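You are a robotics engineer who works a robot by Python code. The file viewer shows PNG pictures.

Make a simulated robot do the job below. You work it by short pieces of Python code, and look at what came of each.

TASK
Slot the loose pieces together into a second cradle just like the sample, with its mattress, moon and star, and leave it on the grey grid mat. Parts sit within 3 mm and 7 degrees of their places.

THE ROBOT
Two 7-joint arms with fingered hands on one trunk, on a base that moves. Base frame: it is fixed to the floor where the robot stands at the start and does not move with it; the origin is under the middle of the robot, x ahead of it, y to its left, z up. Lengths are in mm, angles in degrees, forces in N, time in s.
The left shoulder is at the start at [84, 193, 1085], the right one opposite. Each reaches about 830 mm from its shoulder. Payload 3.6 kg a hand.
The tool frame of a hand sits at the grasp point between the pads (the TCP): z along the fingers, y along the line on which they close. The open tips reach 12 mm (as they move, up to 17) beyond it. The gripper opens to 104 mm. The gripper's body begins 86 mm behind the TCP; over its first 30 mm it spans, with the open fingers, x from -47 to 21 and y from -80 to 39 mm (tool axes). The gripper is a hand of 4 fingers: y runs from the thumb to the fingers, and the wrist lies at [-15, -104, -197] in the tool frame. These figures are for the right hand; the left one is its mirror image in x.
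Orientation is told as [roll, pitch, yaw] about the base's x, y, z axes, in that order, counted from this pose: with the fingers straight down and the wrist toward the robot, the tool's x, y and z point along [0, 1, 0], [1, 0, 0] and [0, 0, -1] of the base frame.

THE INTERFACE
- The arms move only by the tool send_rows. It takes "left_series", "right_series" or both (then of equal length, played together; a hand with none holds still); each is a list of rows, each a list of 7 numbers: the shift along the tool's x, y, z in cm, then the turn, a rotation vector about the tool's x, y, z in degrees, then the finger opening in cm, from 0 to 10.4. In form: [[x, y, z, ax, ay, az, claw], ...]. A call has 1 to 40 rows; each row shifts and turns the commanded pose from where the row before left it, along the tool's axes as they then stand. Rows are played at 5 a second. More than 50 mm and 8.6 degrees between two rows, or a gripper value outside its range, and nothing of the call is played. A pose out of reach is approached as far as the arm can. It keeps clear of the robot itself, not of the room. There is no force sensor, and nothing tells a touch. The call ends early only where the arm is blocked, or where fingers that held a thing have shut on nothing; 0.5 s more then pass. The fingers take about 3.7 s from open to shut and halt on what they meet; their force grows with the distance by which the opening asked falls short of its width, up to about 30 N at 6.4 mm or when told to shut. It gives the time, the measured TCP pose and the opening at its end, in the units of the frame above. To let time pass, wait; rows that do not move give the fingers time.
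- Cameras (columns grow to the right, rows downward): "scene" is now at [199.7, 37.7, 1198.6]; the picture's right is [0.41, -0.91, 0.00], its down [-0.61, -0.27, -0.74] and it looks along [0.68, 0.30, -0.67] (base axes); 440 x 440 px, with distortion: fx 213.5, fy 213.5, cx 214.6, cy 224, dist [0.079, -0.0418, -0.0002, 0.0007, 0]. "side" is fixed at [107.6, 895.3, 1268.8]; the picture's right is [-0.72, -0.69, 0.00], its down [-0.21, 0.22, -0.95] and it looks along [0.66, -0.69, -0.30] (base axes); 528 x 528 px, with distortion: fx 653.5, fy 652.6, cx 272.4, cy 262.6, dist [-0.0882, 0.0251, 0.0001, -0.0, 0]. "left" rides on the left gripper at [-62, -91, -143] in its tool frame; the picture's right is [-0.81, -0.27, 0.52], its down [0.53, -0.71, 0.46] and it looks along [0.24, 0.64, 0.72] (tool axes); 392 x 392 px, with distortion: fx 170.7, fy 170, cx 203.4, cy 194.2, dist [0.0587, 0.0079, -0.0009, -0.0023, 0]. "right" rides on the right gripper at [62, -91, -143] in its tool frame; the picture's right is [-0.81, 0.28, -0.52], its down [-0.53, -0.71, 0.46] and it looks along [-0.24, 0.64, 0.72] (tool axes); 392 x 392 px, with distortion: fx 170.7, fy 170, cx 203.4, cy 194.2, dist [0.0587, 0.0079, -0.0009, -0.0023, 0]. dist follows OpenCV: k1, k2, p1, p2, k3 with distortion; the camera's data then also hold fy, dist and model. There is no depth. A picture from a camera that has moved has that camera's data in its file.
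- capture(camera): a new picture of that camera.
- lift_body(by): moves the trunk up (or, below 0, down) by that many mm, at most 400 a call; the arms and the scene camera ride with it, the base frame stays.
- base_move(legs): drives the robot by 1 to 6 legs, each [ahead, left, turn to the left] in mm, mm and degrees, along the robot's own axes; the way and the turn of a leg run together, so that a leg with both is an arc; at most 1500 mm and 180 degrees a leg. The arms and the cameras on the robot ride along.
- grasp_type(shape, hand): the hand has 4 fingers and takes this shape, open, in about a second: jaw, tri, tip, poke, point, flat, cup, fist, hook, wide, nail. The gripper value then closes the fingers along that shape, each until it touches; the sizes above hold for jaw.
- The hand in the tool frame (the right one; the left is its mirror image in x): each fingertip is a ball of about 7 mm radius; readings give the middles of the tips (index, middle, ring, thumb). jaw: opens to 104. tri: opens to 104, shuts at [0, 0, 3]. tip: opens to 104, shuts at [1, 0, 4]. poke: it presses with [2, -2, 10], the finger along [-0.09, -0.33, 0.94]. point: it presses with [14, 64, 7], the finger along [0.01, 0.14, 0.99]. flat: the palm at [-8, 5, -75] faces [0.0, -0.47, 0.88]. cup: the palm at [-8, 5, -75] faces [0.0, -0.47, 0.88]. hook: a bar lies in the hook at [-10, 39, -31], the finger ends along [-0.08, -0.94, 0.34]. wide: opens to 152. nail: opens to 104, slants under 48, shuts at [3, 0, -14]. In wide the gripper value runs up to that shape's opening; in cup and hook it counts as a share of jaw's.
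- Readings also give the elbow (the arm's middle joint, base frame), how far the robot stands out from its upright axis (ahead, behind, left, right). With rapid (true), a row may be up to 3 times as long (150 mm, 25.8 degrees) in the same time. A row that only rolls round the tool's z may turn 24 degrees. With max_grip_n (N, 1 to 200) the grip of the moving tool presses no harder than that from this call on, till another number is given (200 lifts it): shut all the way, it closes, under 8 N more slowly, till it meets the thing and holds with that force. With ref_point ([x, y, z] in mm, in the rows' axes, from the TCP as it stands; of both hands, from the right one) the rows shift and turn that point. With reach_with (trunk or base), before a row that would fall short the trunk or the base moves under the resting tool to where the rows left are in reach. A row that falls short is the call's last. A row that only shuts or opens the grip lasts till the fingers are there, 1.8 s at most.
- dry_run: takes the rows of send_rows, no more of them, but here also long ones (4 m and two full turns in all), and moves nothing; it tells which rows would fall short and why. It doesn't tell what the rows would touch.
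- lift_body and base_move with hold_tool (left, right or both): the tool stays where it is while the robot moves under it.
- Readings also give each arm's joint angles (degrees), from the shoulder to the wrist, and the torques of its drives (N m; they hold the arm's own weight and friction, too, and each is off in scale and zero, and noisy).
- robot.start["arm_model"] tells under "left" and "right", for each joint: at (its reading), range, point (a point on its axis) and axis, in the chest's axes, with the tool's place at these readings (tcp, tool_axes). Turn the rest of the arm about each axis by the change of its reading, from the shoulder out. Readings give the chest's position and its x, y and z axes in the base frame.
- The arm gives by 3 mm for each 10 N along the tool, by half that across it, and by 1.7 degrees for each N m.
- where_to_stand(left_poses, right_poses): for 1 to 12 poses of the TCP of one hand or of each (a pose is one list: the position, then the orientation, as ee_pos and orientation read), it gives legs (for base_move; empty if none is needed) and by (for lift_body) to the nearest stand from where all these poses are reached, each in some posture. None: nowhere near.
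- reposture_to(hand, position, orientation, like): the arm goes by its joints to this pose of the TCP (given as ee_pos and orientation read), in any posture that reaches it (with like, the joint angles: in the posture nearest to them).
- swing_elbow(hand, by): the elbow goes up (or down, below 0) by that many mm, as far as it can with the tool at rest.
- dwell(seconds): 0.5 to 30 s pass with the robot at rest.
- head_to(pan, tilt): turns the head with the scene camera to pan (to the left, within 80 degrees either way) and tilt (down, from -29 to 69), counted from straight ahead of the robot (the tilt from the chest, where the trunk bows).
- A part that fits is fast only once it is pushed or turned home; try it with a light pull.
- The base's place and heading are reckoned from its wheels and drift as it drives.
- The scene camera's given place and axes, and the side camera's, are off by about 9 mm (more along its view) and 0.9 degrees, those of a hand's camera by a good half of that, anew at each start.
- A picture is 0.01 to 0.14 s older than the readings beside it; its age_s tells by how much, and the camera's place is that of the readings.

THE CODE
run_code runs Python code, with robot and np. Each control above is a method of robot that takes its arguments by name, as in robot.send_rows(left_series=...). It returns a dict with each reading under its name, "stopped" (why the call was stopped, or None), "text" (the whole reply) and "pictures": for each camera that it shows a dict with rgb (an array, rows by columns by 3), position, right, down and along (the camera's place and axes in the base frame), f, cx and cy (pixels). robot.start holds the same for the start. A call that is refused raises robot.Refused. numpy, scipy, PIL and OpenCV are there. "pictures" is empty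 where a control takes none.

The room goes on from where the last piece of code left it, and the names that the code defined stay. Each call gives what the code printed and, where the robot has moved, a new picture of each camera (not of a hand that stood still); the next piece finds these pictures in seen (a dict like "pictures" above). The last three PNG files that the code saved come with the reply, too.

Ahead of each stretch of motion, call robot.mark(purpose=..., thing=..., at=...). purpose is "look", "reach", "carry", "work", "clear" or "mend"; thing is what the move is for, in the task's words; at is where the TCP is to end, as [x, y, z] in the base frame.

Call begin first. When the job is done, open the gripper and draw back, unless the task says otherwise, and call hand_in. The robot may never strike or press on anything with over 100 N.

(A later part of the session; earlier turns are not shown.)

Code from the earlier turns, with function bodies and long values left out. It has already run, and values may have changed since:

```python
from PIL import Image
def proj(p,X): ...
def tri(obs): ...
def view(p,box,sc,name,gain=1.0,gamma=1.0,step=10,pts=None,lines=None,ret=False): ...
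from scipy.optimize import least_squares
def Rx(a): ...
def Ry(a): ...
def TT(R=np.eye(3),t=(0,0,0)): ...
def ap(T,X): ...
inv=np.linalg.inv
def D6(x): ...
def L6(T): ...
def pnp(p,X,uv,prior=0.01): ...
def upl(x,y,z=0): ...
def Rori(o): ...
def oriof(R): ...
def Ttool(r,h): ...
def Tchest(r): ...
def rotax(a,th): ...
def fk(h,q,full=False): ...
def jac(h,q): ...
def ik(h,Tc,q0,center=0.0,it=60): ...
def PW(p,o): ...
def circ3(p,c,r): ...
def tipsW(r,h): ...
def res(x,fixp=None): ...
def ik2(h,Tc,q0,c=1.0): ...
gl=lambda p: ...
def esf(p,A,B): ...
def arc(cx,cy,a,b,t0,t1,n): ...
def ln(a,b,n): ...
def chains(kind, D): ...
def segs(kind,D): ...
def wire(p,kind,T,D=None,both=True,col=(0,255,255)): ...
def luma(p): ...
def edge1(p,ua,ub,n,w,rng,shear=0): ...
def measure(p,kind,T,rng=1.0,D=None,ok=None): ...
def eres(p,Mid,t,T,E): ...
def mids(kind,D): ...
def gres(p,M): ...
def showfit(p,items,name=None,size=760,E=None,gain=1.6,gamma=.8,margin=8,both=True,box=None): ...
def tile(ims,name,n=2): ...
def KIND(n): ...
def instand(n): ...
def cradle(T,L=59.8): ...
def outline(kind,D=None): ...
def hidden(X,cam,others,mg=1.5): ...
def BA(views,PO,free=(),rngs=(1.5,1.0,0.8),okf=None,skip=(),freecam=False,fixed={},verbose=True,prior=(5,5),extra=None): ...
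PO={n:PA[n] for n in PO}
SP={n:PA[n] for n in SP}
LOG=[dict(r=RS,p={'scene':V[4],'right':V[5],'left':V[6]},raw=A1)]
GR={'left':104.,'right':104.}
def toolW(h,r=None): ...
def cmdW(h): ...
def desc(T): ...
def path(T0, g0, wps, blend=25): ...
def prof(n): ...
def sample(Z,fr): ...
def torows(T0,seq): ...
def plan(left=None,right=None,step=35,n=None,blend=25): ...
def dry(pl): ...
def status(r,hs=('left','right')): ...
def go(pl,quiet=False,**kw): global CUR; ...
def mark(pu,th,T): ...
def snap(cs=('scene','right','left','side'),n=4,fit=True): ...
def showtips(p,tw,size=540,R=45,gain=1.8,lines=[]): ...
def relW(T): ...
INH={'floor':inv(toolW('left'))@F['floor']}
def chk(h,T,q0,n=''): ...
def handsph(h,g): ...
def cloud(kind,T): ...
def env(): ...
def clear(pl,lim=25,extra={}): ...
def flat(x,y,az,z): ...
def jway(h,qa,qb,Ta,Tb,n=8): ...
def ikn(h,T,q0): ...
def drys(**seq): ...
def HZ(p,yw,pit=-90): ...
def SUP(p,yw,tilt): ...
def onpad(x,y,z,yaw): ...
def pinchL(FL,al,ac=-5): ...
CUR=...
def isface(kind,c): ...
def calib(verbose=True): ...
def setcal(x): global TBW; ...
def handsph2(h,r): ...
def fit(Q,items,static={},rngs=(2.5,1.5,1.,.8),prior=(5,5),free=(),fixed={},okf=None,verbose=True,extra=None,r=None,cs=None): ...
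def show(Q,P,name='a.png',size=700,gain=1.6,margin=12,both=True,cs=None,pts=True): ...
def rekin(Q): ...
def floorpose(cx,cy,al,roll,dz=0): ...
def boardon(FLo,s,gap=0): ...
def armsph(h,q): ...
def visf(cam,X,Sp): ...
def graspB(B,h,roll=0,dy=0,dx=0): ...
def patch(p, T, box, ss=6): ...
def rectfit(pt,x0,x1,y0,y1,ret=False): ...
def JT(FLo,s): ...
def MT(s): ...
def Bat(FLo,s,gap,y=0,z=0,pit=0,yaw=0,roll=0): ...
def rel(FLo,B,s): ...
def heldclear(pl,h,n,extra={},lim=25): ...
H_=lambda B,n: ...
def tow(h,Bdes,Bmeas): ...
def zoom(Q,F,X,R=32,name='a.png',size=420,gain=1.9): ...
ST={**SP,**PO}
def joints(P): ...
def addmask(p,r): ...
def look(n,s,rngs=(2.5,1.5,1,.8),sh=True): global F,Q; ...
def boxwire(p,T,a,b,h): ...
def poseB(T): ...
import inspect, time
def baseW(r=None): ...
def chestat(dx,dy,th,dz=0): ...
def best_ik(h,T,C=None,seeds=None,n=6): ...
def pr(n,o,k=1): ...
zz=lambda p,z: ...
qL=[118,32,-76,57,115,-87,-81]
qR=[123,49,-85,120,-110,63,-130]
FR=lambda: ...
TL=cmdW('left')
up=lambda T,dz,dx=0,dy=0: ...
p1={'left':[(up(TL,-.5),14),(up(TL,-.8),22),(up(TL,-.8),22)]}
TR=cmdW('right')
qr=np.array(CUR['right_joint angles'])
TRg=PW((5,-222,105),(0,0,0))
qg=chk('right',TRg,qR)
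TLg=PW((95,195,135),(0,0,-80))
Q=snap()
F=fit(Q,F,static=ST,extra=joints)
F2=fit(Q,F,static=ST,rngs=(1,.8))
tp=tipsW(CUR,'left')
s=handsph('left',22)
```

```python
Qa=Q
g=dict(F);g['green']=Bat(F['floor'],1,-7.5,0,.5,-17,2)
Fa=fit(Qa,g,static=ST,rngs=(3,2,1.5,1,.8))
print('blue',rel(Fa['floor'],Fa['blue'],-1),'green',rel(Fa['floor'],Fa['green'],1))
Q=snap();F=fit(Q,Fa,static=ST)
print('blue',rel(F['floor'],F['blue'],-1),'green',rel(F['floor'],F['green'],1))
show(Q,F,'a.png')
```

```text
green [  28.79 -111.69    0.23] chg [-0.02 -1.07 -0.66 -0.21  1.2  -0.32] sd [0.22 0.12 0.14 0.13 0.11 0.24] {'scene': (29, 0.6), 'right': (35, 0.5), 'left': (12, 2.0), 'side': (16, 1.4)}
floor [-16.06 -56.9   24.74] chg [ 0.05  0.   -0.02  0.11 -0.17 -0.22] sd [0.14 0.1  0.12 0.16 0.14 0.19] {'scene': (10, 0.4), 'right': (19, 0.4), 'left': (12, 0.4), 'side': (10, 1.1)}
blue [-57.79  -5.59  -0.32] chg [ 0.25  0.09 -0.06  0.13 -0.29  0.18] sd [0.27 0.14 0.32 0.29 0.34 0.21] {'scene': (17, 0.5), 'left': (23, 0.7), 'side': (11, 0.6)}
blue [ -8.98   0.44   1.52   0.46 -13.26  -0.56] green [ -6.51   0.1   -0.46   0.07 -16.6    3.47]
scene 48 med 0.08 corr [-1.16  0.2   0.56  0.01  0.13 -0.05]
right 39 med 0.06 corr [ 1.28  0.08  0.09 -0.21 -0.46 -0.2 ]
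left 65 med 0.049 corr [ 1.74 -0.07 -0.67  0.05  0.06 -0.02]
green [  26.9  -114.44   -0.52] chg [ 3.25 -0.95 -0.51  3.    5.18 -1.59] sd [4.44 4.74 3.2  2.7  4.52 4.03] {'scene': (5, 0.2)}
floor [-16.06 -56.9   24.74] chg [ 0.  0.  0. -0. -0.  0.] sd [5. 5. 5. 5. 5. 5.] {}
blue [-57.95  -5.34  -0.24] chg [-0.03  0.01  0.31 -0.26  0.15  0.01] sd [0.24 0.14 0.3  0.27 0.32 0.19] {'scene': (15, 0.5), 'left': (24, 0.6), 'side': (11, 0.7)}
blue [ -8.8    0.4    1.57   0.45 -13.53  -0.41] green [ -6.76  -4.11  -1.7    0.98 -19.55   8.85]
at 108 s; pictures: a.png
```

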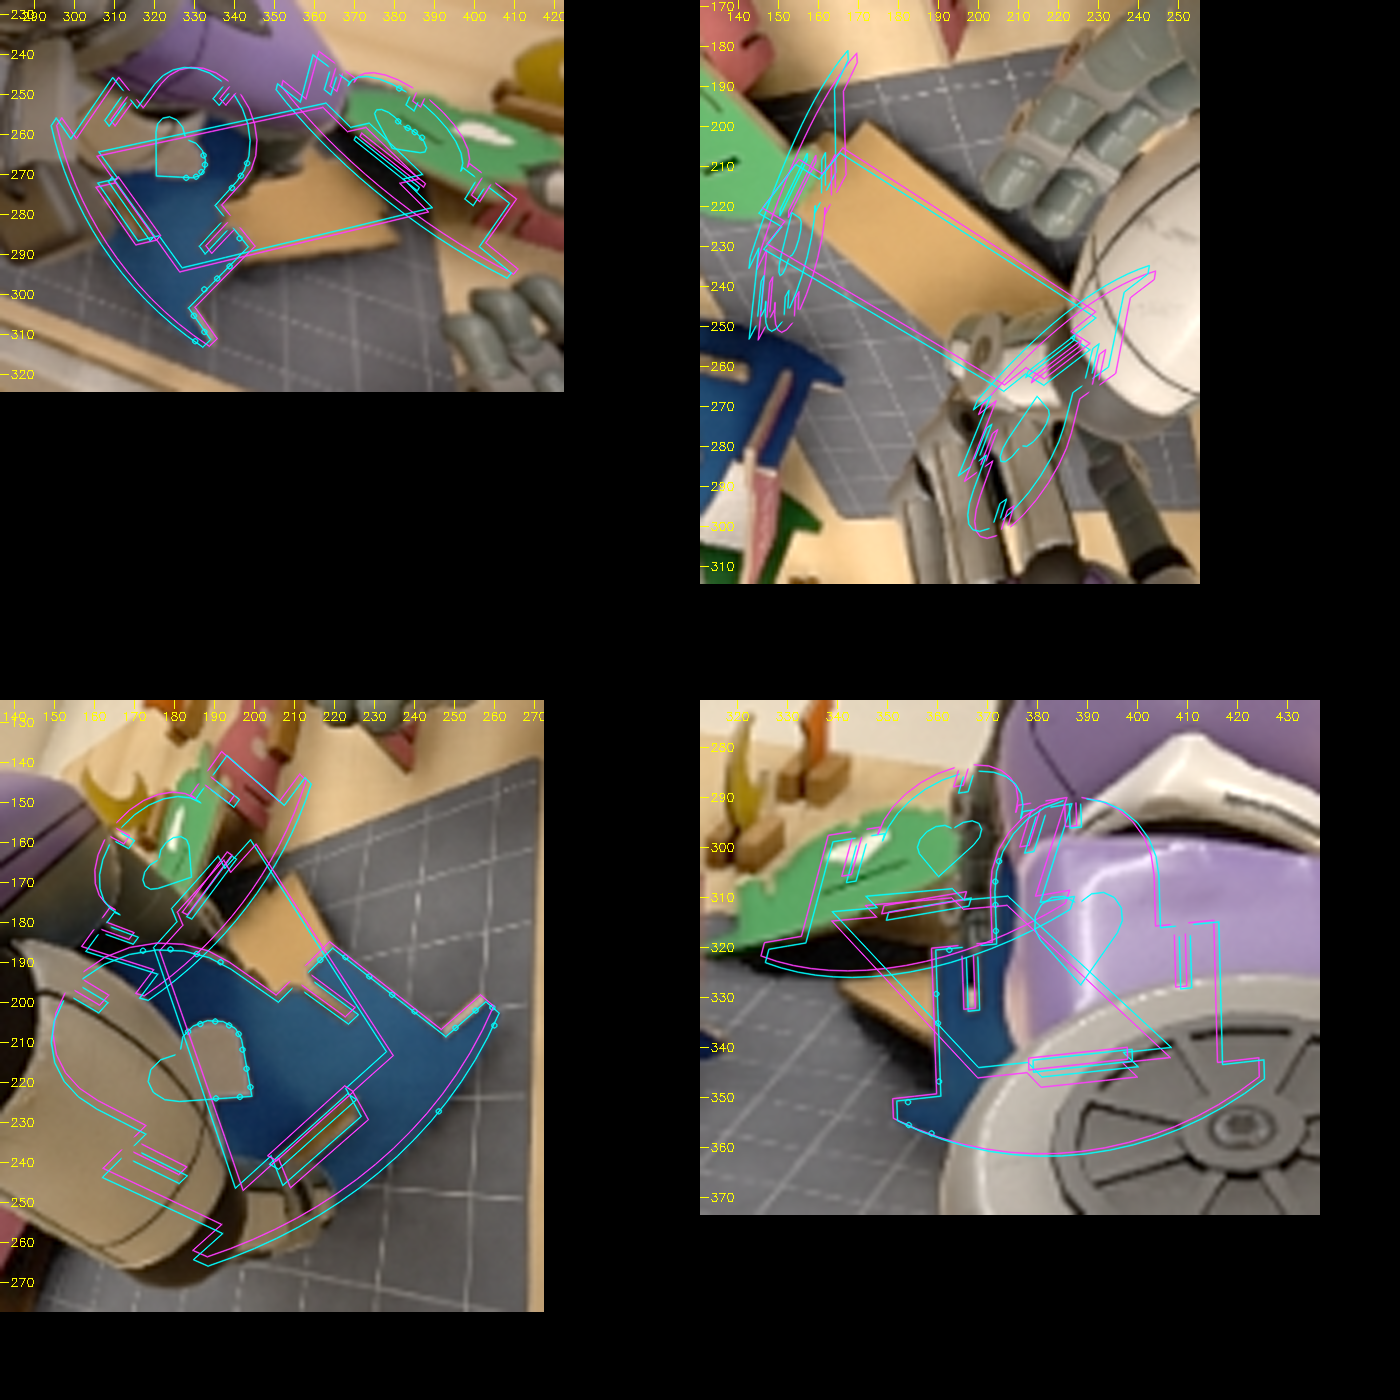

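```python
Q=snap()
view(Q['scene'],(220,150,440,370),5,'a.png',1.4,.85,step=0)
view(Q['side'],(230,220,450,440),5,'b.png',1.5,.85,step=0)
tile([view(Q[k],(0,0,600,600),2.4,'',1.3,.85,step=0,ret=True) for k in ('left','right')],'c.png')
```

```text
scene 49 med 0.09 corr [-0.91  0.11  0.38  0.    0.1  -0.03]
right 39 med 0.054 corr [ 0.56  0.37 -0.68 -0.17 -0.27 -0.07]
left 65 med 0.05 corr [ 1.76 -0.06 -0.67  0.05  0.05 -0.02]
at 108 s; pictures: a.png, b.png, c.png
```

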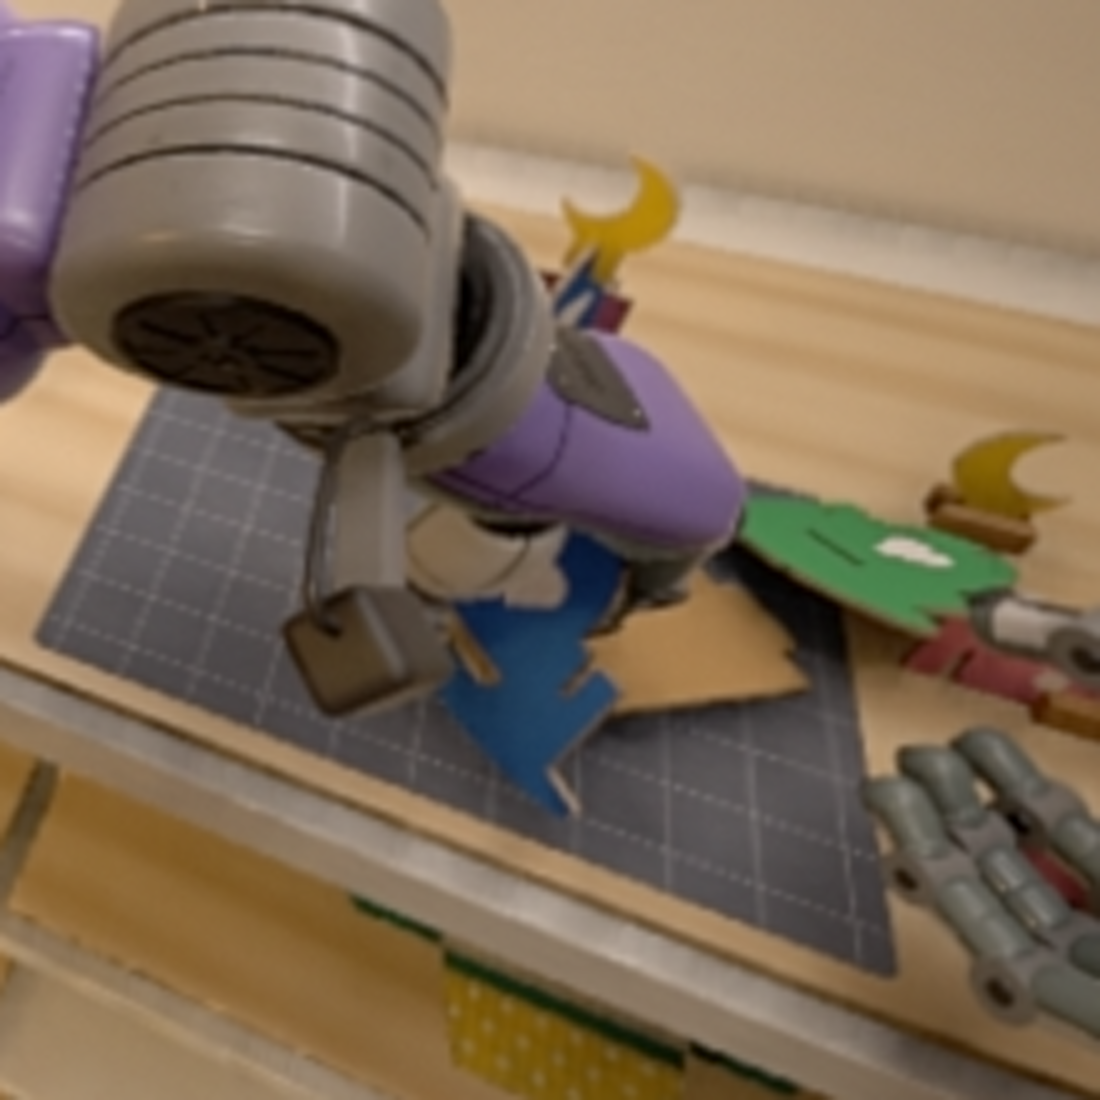

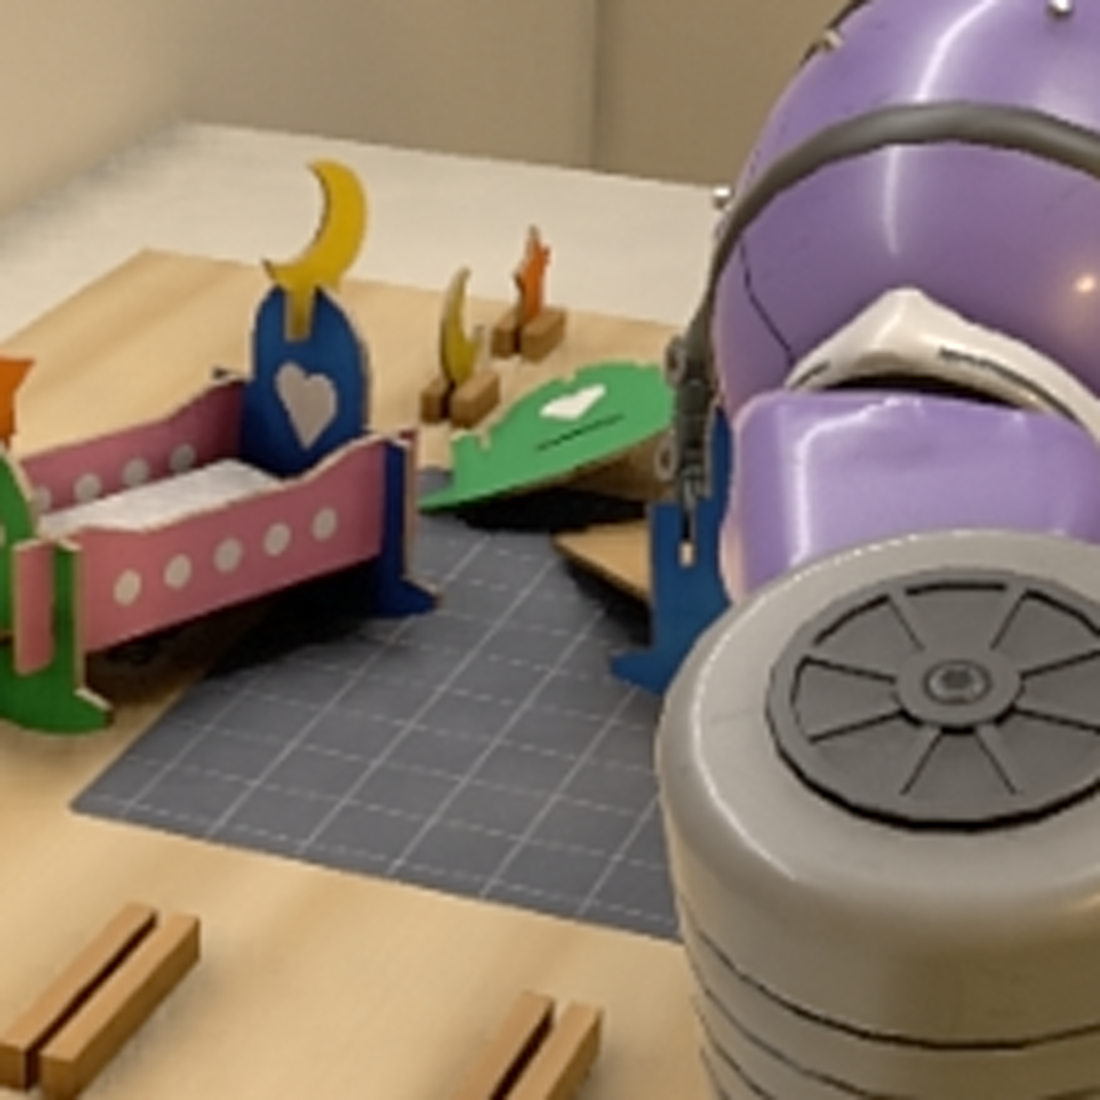

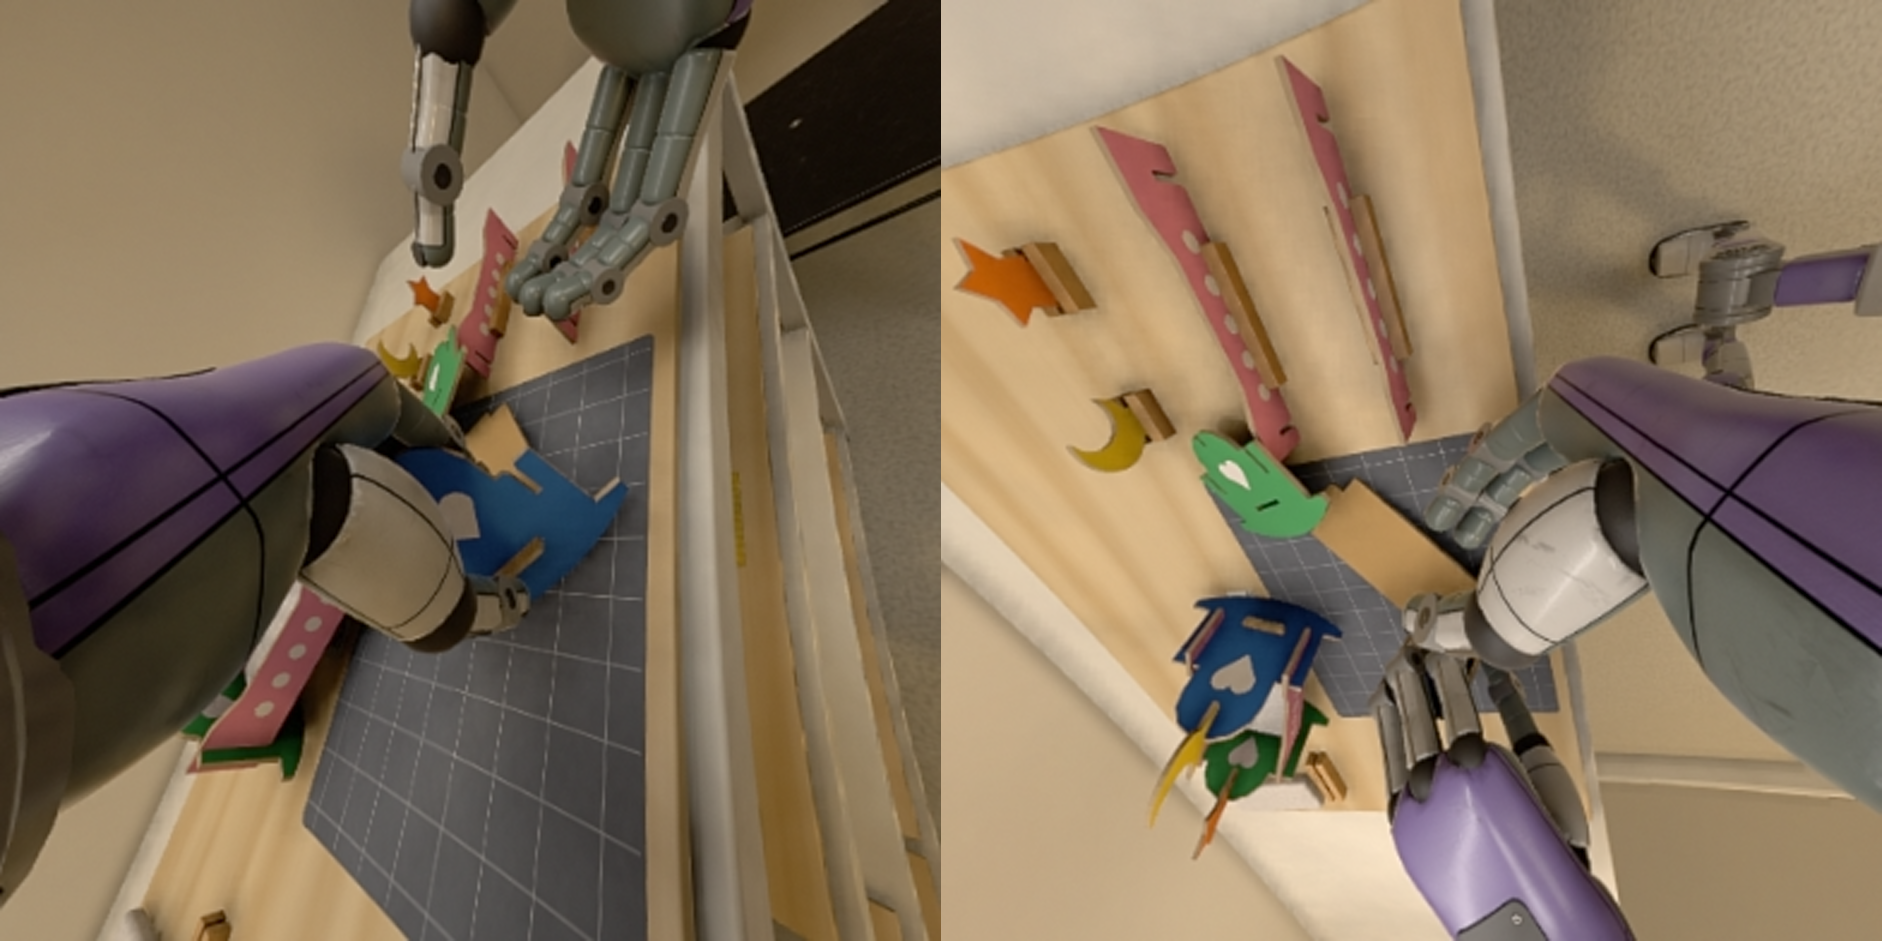

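```python
QF=Q
for i,l in enumerate(LOG):
    r=l['r'];print(i,r['time'],'L',desc(toolW('left',r)),r['left_grip_width'],'R',desc(toolW('right',r)),r['right_grip_width'])
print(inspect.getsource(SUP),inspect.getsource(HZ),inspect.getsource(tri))
tile([view(Q['scene'],(355,225,435,305),9,'',1.5,.85,ret=True),view(Q['side'],(305,270,385,350),9,'',1.5,.85,ret=True),view(Q['right'],(95,160,175,240),9,'',1.3,.85,ret=True),view(Q['left'],(150,115,230,195),9,'',1.5,.85,ret=True)],'a.png')
```

```text
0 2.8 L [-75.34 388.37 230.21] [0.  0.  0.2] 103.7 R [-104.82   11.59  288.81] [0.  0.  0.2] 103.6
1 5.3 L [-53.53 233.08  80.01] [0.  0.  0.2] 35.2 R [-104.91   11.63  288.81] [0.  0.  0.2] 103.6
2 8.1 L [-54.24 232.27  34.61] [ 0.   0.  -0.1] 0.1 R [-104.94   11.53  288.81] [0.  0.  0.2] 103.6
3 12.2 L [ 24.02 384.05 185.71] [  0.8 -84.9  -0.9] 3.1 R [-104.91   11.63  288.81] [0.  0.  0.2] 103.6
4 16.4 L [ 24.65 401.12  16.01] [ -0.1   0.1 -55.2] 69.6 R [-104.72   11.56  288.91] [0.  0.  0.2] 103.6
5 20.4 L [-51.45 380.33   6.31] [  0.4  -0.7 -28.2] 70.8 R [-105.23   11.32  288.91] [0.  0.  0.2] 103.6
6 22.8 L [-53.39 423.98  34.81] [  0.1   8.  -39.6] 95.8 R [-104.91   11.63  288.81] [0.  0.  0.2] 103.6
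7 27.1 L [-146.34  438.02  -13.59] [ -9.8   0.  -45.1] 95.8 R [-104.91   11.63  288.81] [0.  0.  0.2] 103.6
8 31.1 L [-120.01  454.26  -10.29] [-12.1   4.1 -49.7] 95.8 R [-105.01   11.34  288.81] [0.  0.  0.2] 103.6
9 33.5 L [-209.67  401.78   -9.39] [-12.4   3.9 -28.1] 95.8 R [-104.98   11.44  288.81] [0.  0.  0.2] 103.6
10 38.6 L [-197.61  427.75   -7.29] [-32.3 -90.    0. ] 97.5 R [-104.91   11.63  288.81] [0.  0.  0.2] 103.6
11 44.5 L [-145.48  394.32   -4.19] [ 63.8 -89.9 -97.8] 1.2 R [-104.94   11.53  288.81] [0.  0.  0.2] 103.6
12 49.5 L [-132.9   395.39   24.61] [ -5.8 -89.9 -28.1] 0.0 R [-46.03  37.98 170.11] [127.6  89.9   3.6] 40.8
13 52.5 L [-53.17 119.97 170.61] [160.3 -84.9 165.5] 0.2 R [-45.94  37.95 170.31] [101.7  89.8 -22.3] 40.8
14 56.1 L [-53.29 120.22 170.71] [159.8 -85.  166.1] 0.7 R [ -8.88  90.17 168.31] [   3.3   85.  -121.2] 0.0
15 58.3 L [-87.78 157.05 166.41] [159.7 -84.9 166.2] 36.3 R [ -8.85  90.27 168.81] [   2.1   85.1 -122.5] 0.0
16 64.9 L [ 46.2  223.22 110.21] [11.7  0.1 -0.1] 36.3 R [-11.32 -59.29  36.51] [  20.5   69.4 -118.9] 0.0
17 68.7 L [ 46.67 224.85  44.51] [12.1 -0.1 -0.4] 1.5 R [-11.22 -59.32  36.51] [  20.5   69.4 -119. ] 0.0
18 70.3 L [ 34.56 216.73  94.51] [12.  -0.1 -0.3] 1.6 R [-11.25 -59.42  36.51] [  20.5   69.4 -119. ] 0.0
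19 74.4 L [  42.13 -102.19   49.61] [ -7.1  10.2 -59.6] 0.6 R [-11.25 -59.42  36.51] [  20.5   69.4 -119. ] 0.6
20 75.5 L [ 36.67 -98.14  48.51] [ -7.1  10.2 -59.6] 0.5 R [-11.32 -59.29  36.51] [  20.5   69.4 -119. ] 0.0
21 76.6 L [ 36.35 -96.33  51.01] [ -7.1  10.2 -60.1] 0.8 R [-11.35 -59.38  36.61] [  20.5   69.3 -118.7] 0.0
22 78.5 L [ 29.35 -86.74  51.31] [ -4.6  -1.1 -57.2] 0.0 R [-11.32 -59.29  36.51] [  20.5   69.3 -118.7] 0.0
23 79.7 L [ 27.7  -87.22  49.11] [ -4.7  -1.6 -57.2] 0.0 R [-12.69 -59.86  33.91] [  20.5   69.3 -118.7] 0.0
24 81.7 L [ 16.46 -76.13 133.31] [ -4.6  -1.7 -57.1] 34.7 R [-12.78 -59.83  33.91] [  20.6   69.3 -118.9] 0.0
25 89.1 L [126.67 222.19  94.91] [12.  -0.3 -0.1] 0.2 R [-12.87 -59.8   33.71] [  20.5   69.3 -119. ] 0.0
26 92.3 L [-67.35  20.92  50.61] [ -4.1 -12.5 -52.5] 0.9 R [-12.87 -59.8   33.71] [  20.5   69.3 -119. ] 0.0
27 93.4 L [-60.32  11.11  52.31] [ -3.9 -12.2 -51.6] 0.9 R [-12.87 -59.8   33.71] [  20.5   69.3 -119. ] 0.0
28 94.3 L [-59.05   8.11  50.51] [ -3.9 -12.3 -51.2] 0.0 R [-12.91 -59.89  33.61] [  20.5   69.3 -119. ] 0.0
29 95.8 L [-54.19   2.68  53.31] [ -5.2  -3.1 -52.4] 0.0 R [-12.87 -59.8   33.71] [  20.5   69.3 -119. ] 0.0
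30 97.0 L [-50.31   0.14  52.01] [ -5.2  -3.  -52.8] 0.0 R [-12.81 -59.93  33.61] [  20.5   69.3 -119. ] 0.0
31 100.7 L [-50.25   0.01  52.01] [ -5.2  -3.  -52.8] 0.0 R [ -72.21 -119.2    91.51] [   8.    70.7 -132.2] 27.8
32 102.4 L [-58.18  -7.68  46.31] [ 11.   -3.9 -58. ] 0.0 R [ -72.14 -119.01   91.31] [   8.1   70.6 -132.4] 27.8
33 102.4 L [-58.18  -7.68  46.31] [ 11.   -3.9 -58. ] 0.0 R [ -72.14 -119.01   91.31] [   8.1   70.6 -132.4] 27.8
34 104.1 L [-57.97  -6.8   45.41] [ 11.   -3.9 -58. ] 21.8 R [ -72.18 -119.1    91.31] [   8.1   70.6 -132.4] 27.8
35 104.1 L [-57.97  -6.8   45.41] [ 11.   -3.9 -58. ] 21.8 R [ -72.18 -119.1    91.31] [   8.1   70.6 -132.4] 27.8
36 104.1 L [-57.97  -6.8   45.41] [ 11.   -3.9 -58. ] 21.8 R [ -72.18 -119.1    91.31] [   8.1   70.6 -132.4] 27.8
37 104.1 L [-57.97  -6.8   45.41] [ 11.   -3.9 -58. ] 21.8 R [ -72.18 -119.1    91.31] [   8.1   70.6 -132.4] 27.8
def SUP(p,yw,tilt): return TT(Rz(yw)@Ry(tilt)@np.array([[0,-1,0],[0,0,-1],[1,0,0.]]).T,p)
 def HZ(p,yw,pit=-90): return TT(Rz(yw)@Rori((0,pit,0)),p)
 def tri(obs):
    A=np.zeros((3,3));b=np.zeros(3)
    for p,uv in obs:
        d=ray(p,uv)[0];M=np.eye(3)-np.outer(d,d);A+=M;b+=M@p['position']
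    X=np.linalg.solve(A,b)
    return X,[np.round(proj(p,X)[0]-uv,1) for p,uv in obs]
at 108 s; pictures: a.png
```

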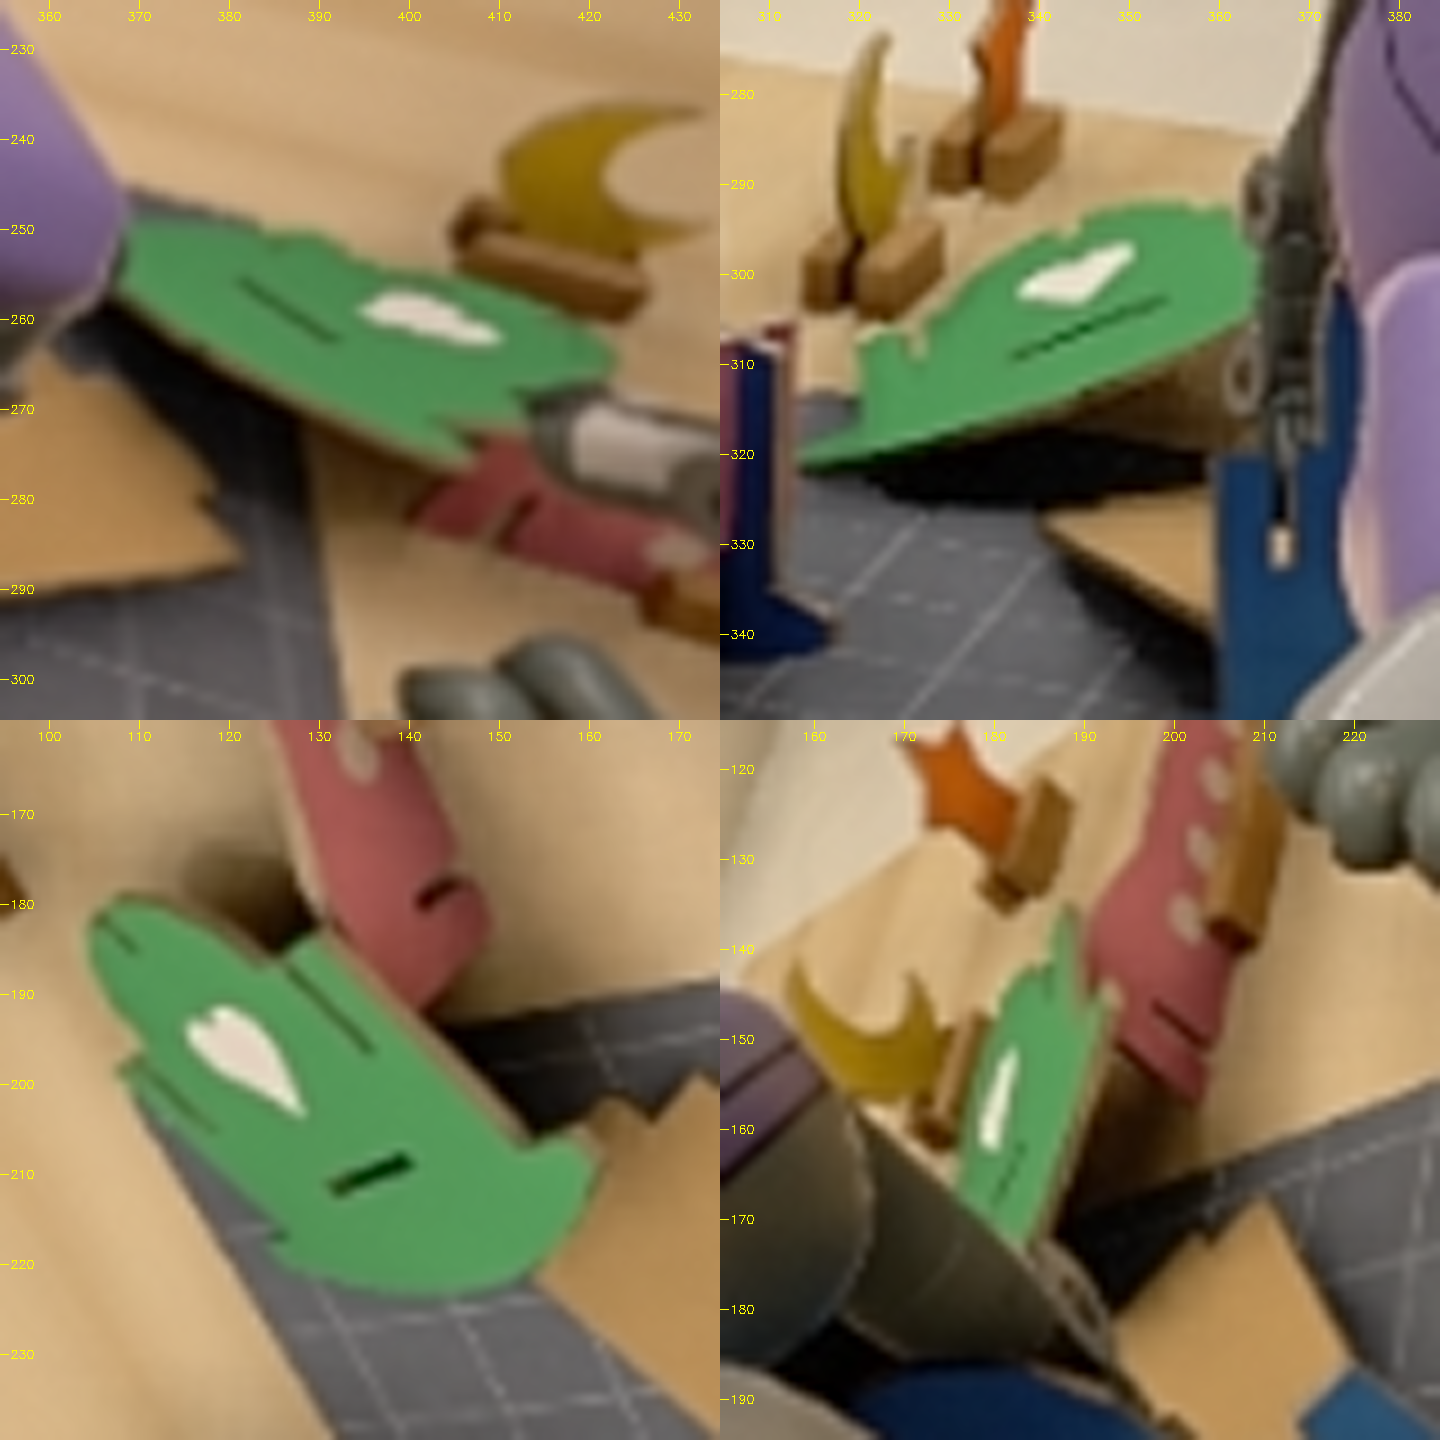

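```python
obs=[('side',(15,26.65),(336.7,309.4)),('side',(-15,26.65),(354.2,302.7)),('scene',(15,26.65),(381.2,255.5)),('scene',(-15,26.65),(392.4,262.5)),('right',(15,26.65),(131.3,211.8)),('right',(-15,26.65),(140.2,208.3)),
('right',(0,40),(128.2,203.5)),('scene',(0,40),(394.3,258.3)),('left',(0,40),(179.4,162.2)),('right',(-42.8,62),(130,183)),('right',(0,82),(105.5,181)),('right',(-55.8,21),(159,205))]
R0=np.array([[1,0,0],[0,-1,0],[0,0,-1.]]).T
T0=TT(Ry(22)@R0,(60,-100,20))
f=lambda x:np.concatenate([proj(Q[c],ap(T0@D6(x),[m+(-1.5,)]))[0]-u for c,m,u in obs])
s=least_squares(f,np.zeros(6));G0=T0@D6(s.x);print(np.abs(s.fun).max())
g={'green':G0,'blue':F['blue']}
J=F['blue']@MT(-1)@inv(D6(np.array([-9.2,0,0,0,-2,0.])));g['floor']=J@inv(JT(np.eye(4),-1))
JOINED={'blue':-1}
g['railA']=PO['railA'];ST2={k:v for k,v in ST.items() if k!='railA'}
F3=fit(Q,g,static=ST2,extra=joints,rngs=(3,2,1.5,1,.8),okf=lambda n:instand(n) if 'rail' in n else None)
print(rel(F3['floor'],F3['blue'],-1),'floor low',cloud('floor',F3['floor'])[:,2].min())
print(F3['green'].round(2));print(ap(F3['green'],[(-55.8,18,0),(-42.8,21,0),(-42.8,62,0),(0,82,0),(42.8,62,0),(55.8,18,0),(0,0,0)]))
print('rail corner in green',ap(inv(F3['green'])@F3['railA'],[(-72,35.7,0),(-51,35.7,0),(-72,0,0)]))
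print('floor corners',ap(F3['floor'],[(58,29.5,0),(58,-29.5,0),(68,14.6,0),(68,-14.6,0),(-58,29.5,0),(-58,-29.5,0)]))
show(Q,F3,'a.png')
```

```text
1.0884767945287308
green [ 34.57 -97.39  23.65] chg [-0.19  0.07  0.69 -0.49 -2.15 -0.49] sd [0.22 0.09 0.08 0.08 0.08 0.2 ] {'scene': (29, 0.6), 'right': (51, 0.5), 'left': (14, 0.6), 'side': (37, 0.6)}
blue [-57.78  -5.26  -0.38] chg [-0.19 -0.12 -0.08 -0.1   0.21 -0.16] sd [0.2  0.13 0.31 0.28 0.3  0.16] {'scene': (15, 0.4), 'left': (24, 0.9), 'side': (12, 0.5)}
floor [-17.09 -56.57  13.71] chg [ 0.68  0.18 -0.73  0.25  0.47  0.02] sd [0.14 0.09 0.1  0.16 0.11 0.18] {'scene': (15, 0.6), 'right': (20, 0.6), 'left': (10, 0.6), 'side': (10, 0.8)}
railA [  22.58 -222.17   -0.27] chg [ 0.66 -0.29  0.19 -0.68  0.19 -0.25] sd [0.1  0.17 0.12 0.16 0.08 0.12] {'scene': (5, 0.3), 'right': (50, 0.5), 'left': (44, 0.3)}
[-8.64  0.04  0.11  0.09 -1.63  0.18] floor low 0.5325781273669232
[[  0.85   0.37  -0.37  34.57]
 [  0.34  -0.93  -0.15 -97.39]
 [ -0.4   -0.    -0.92  23.65]
 [  0.     0.     0.     1.  ]]
[[  -6.23 -133.2    45.81]
 [   5.96 -131.54   40.64]
 [  21.26 -169.58   40.62]
 [  65.16 -173.47   23.61]
 [  94.14 -140.25    6.62]
 [  88.79  -94.98    1.48]
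 [  34.57  -97.39   23.65]]
rail corner in green [[-33.24  44.62   1.15]
 [-40.33  64.13   4.32]
 [-19.15  44.41  33.95]]
floor corners [[  41.41  -82.82    2.62]
 [  -4.84 -119.46    2.39]
 [  35.83  -99.76    0.63]
 [  12.94 -117.89    0.51]
 [ -29.34    6.33   25.04]
 [ -75.59  -30.31   24.8 ]]
at 108 s; pictures: a.png
```

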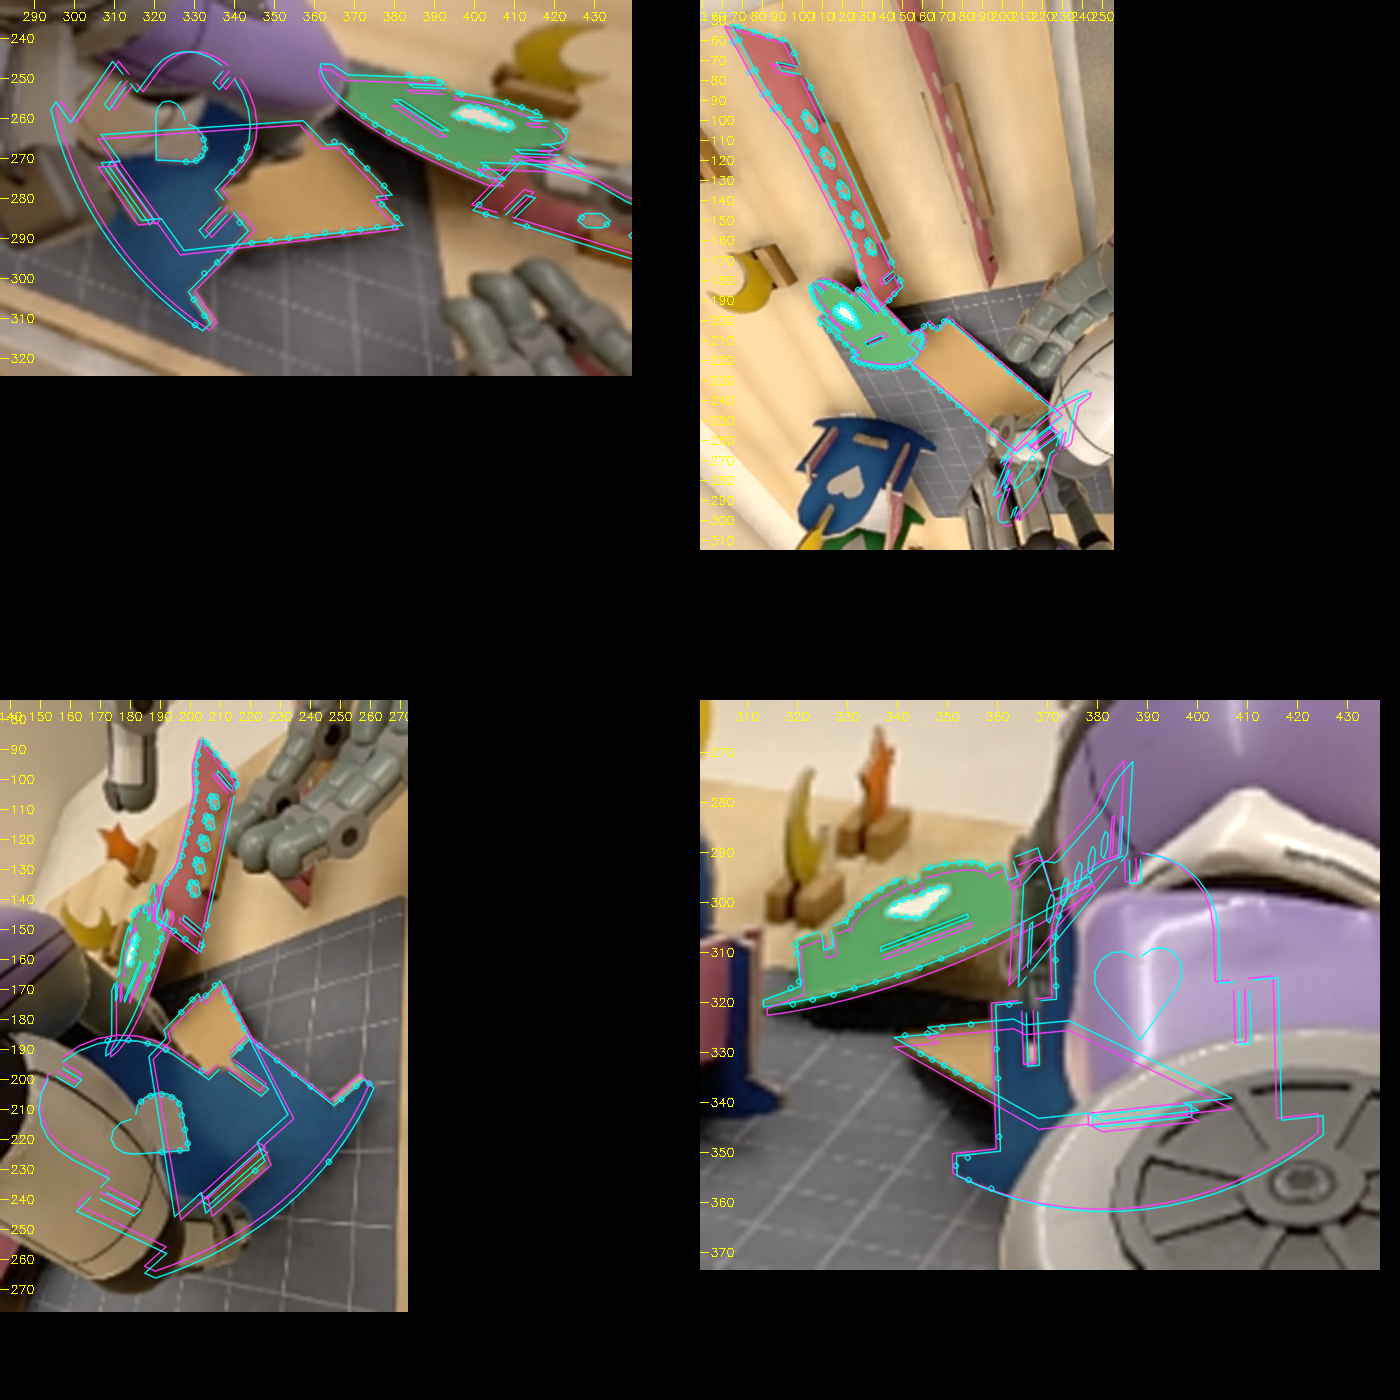

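```python
F={k:F3[k] for k in('green','floor','blue')};PO['railA']=F3['railA'];ST={**SP,**PO}
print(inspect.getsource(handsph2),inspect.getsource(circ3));print({k:L6(v).round(1) for k,v in INH.items()})
def handlines(p,h,T,g,sel=slice(0,48)):
    s=handsph(h,g)[sel];return [circ3(p,c,r) for c,r in zip(ap(T,s[:,:3]),s[:,3])]
sel=[0,3,6,11,12,18,23,24,27,30,35,36,39,42,47]
a=[view(Q['left'],(190,0,330,140),5,'',1.5,.85,lines=L,ret=True) for L in(None,handlines(Q['left'],'right',toolW('right'),28,sel))]
b=[view(Q['scene'],(340,240,440,380),5,'',1.5,.85,lines=L,ret=True) for L in(None,handlines(Q['scene'],'right',toolW('right'),28,sel))]
Image.fromarray(np.vstack([np.hstack([a[0],b[0]]),np.hstack([a[1],b[1]])])).save('a.png')
print('floor in right hand',INH['floor'].round(2))
```

```text
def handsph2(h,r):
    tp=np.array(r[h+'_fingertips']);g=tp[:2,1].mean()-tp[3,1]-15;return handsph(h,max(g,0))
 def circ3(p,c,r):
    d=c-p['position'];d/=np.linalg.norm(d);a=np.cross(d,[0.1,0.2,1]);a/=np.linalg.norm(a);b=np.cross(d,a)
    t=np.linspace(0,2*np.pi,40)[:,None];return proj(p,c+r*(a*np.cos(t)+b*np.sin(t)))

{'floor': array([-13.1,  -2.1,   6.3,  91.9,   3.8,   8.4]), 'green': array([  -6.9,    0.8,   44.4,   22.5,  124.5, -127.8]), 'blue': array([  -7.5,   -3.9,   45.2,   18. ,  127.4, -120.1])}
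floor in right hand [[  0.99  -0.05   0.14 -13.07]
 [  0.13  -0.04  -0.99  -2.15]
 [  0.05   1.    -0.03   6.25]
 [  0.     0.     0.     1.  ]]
at 108 s; pictures: a.png
```

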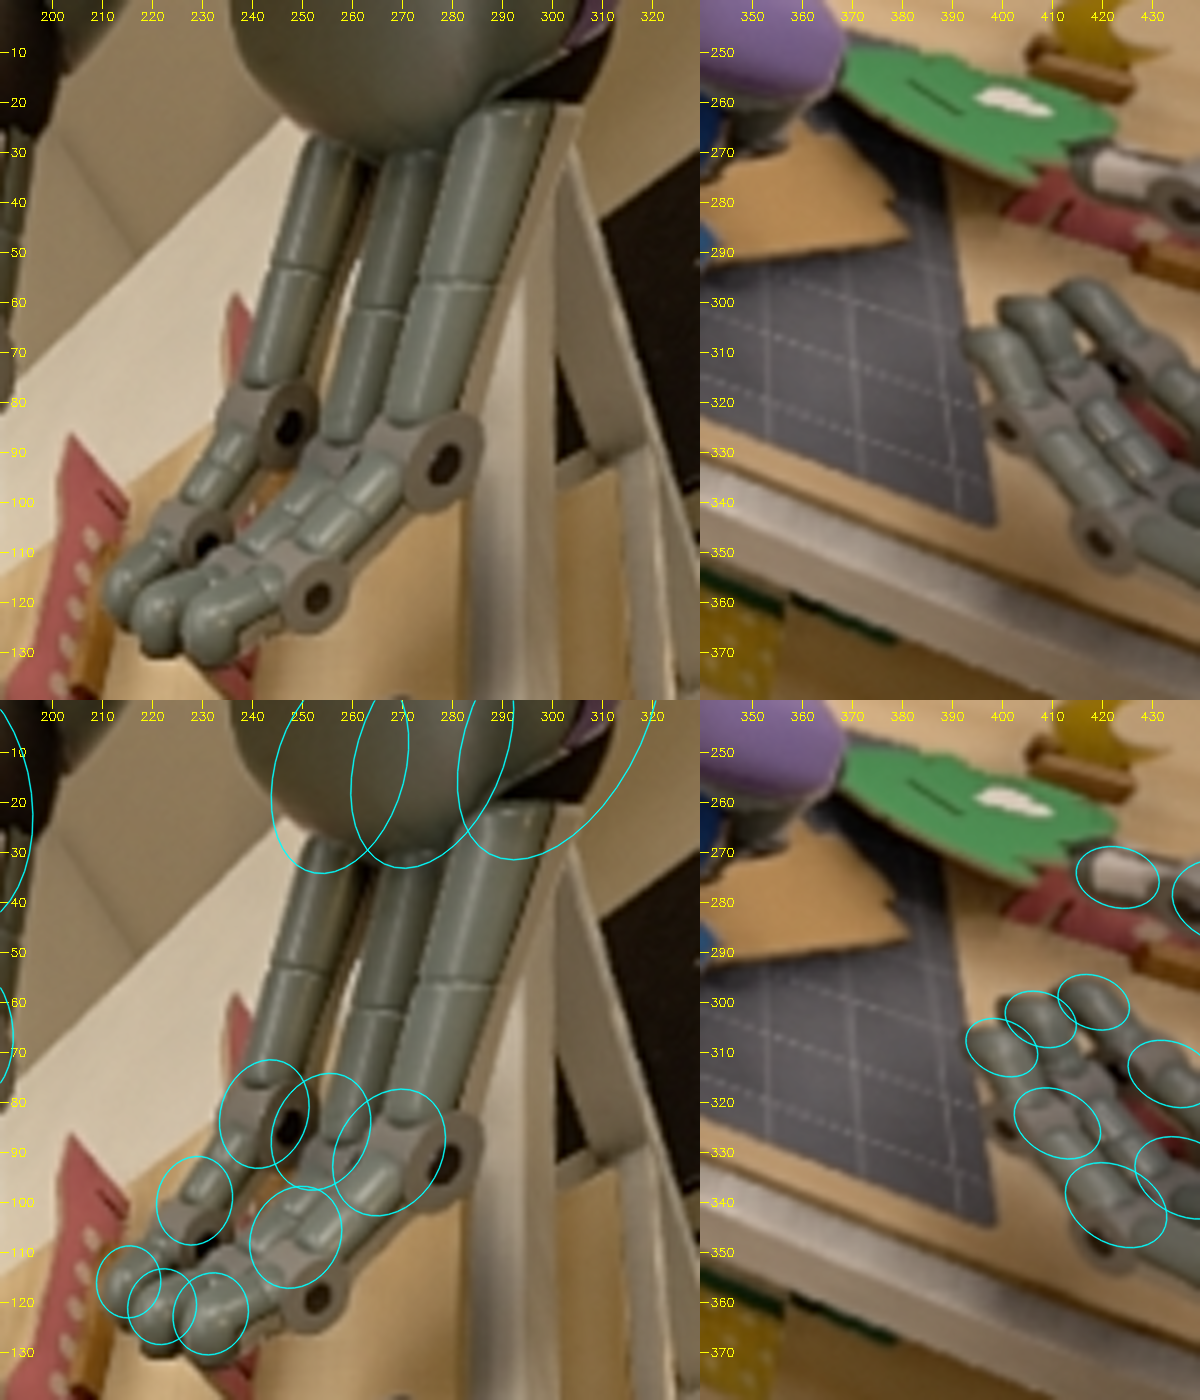

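```python
Ti=inv(toolW('right'))
for n,a,b in(('ringDIP',(253.5,119.3),(400.7,325)),('ringPIP',(278.6,91.7),(419.6,347.7)),('idxDIP',(231.2,108.6),(417.4,314.8)),('ring tip',(232,124.5),(398,309)),('mid tip',(221.5,123),(406.5,303.5)),('idx tip',(215.5,118),(417,300.5))):
    X,e=tri([(Q['left'],a),(Q['scene'],b)]);print(n,ap(Ti,X),e)
print(CUR['right_fingertips'])
l=LOG[14]['p'];l2=LOG[22]['p']
tile([view(LOG[i]['p'][k],(0,0,392,392),2,'',1.3,.85,step=0,ret=True) for i,k in((13,'left'),(13,'right'),(22,'right'),(22,'left'))],'a.png')
```

```text
ringDIP [-35.7   35.77 -10.35] [array([-0.4, -0.1]), array([-0.1,  0.3])]
ringPIP [-37.97  43.67 -36.67] [array([-0.2, -0. ]), array([-0.1,  0.1])]
idxDIP [-11.9   25.56 -10.03] [array([ 1.2, -0. ]), array([ 0.1, -1. ])]
ring tip [-28.91  21.91   1.35] [array([0.1, 0. ]), array([ 0., -0.])]
mid tip [-10.01  22.65   5.81] [array([ 0.4, -0. ]), array([ 0. , -0.3])]
idx tip [ 6.75 23.12  5.59] [array([ 0.4, -0. ]), array([-0. , -0.3])]
[[6.3, 21.7, 4.4], [-10.8, 22.4, 4.0], [-28.3, 22.6, -0.9], [-0.1, -22.9, 3.1]]
at 108 s; pictures: a.png
```

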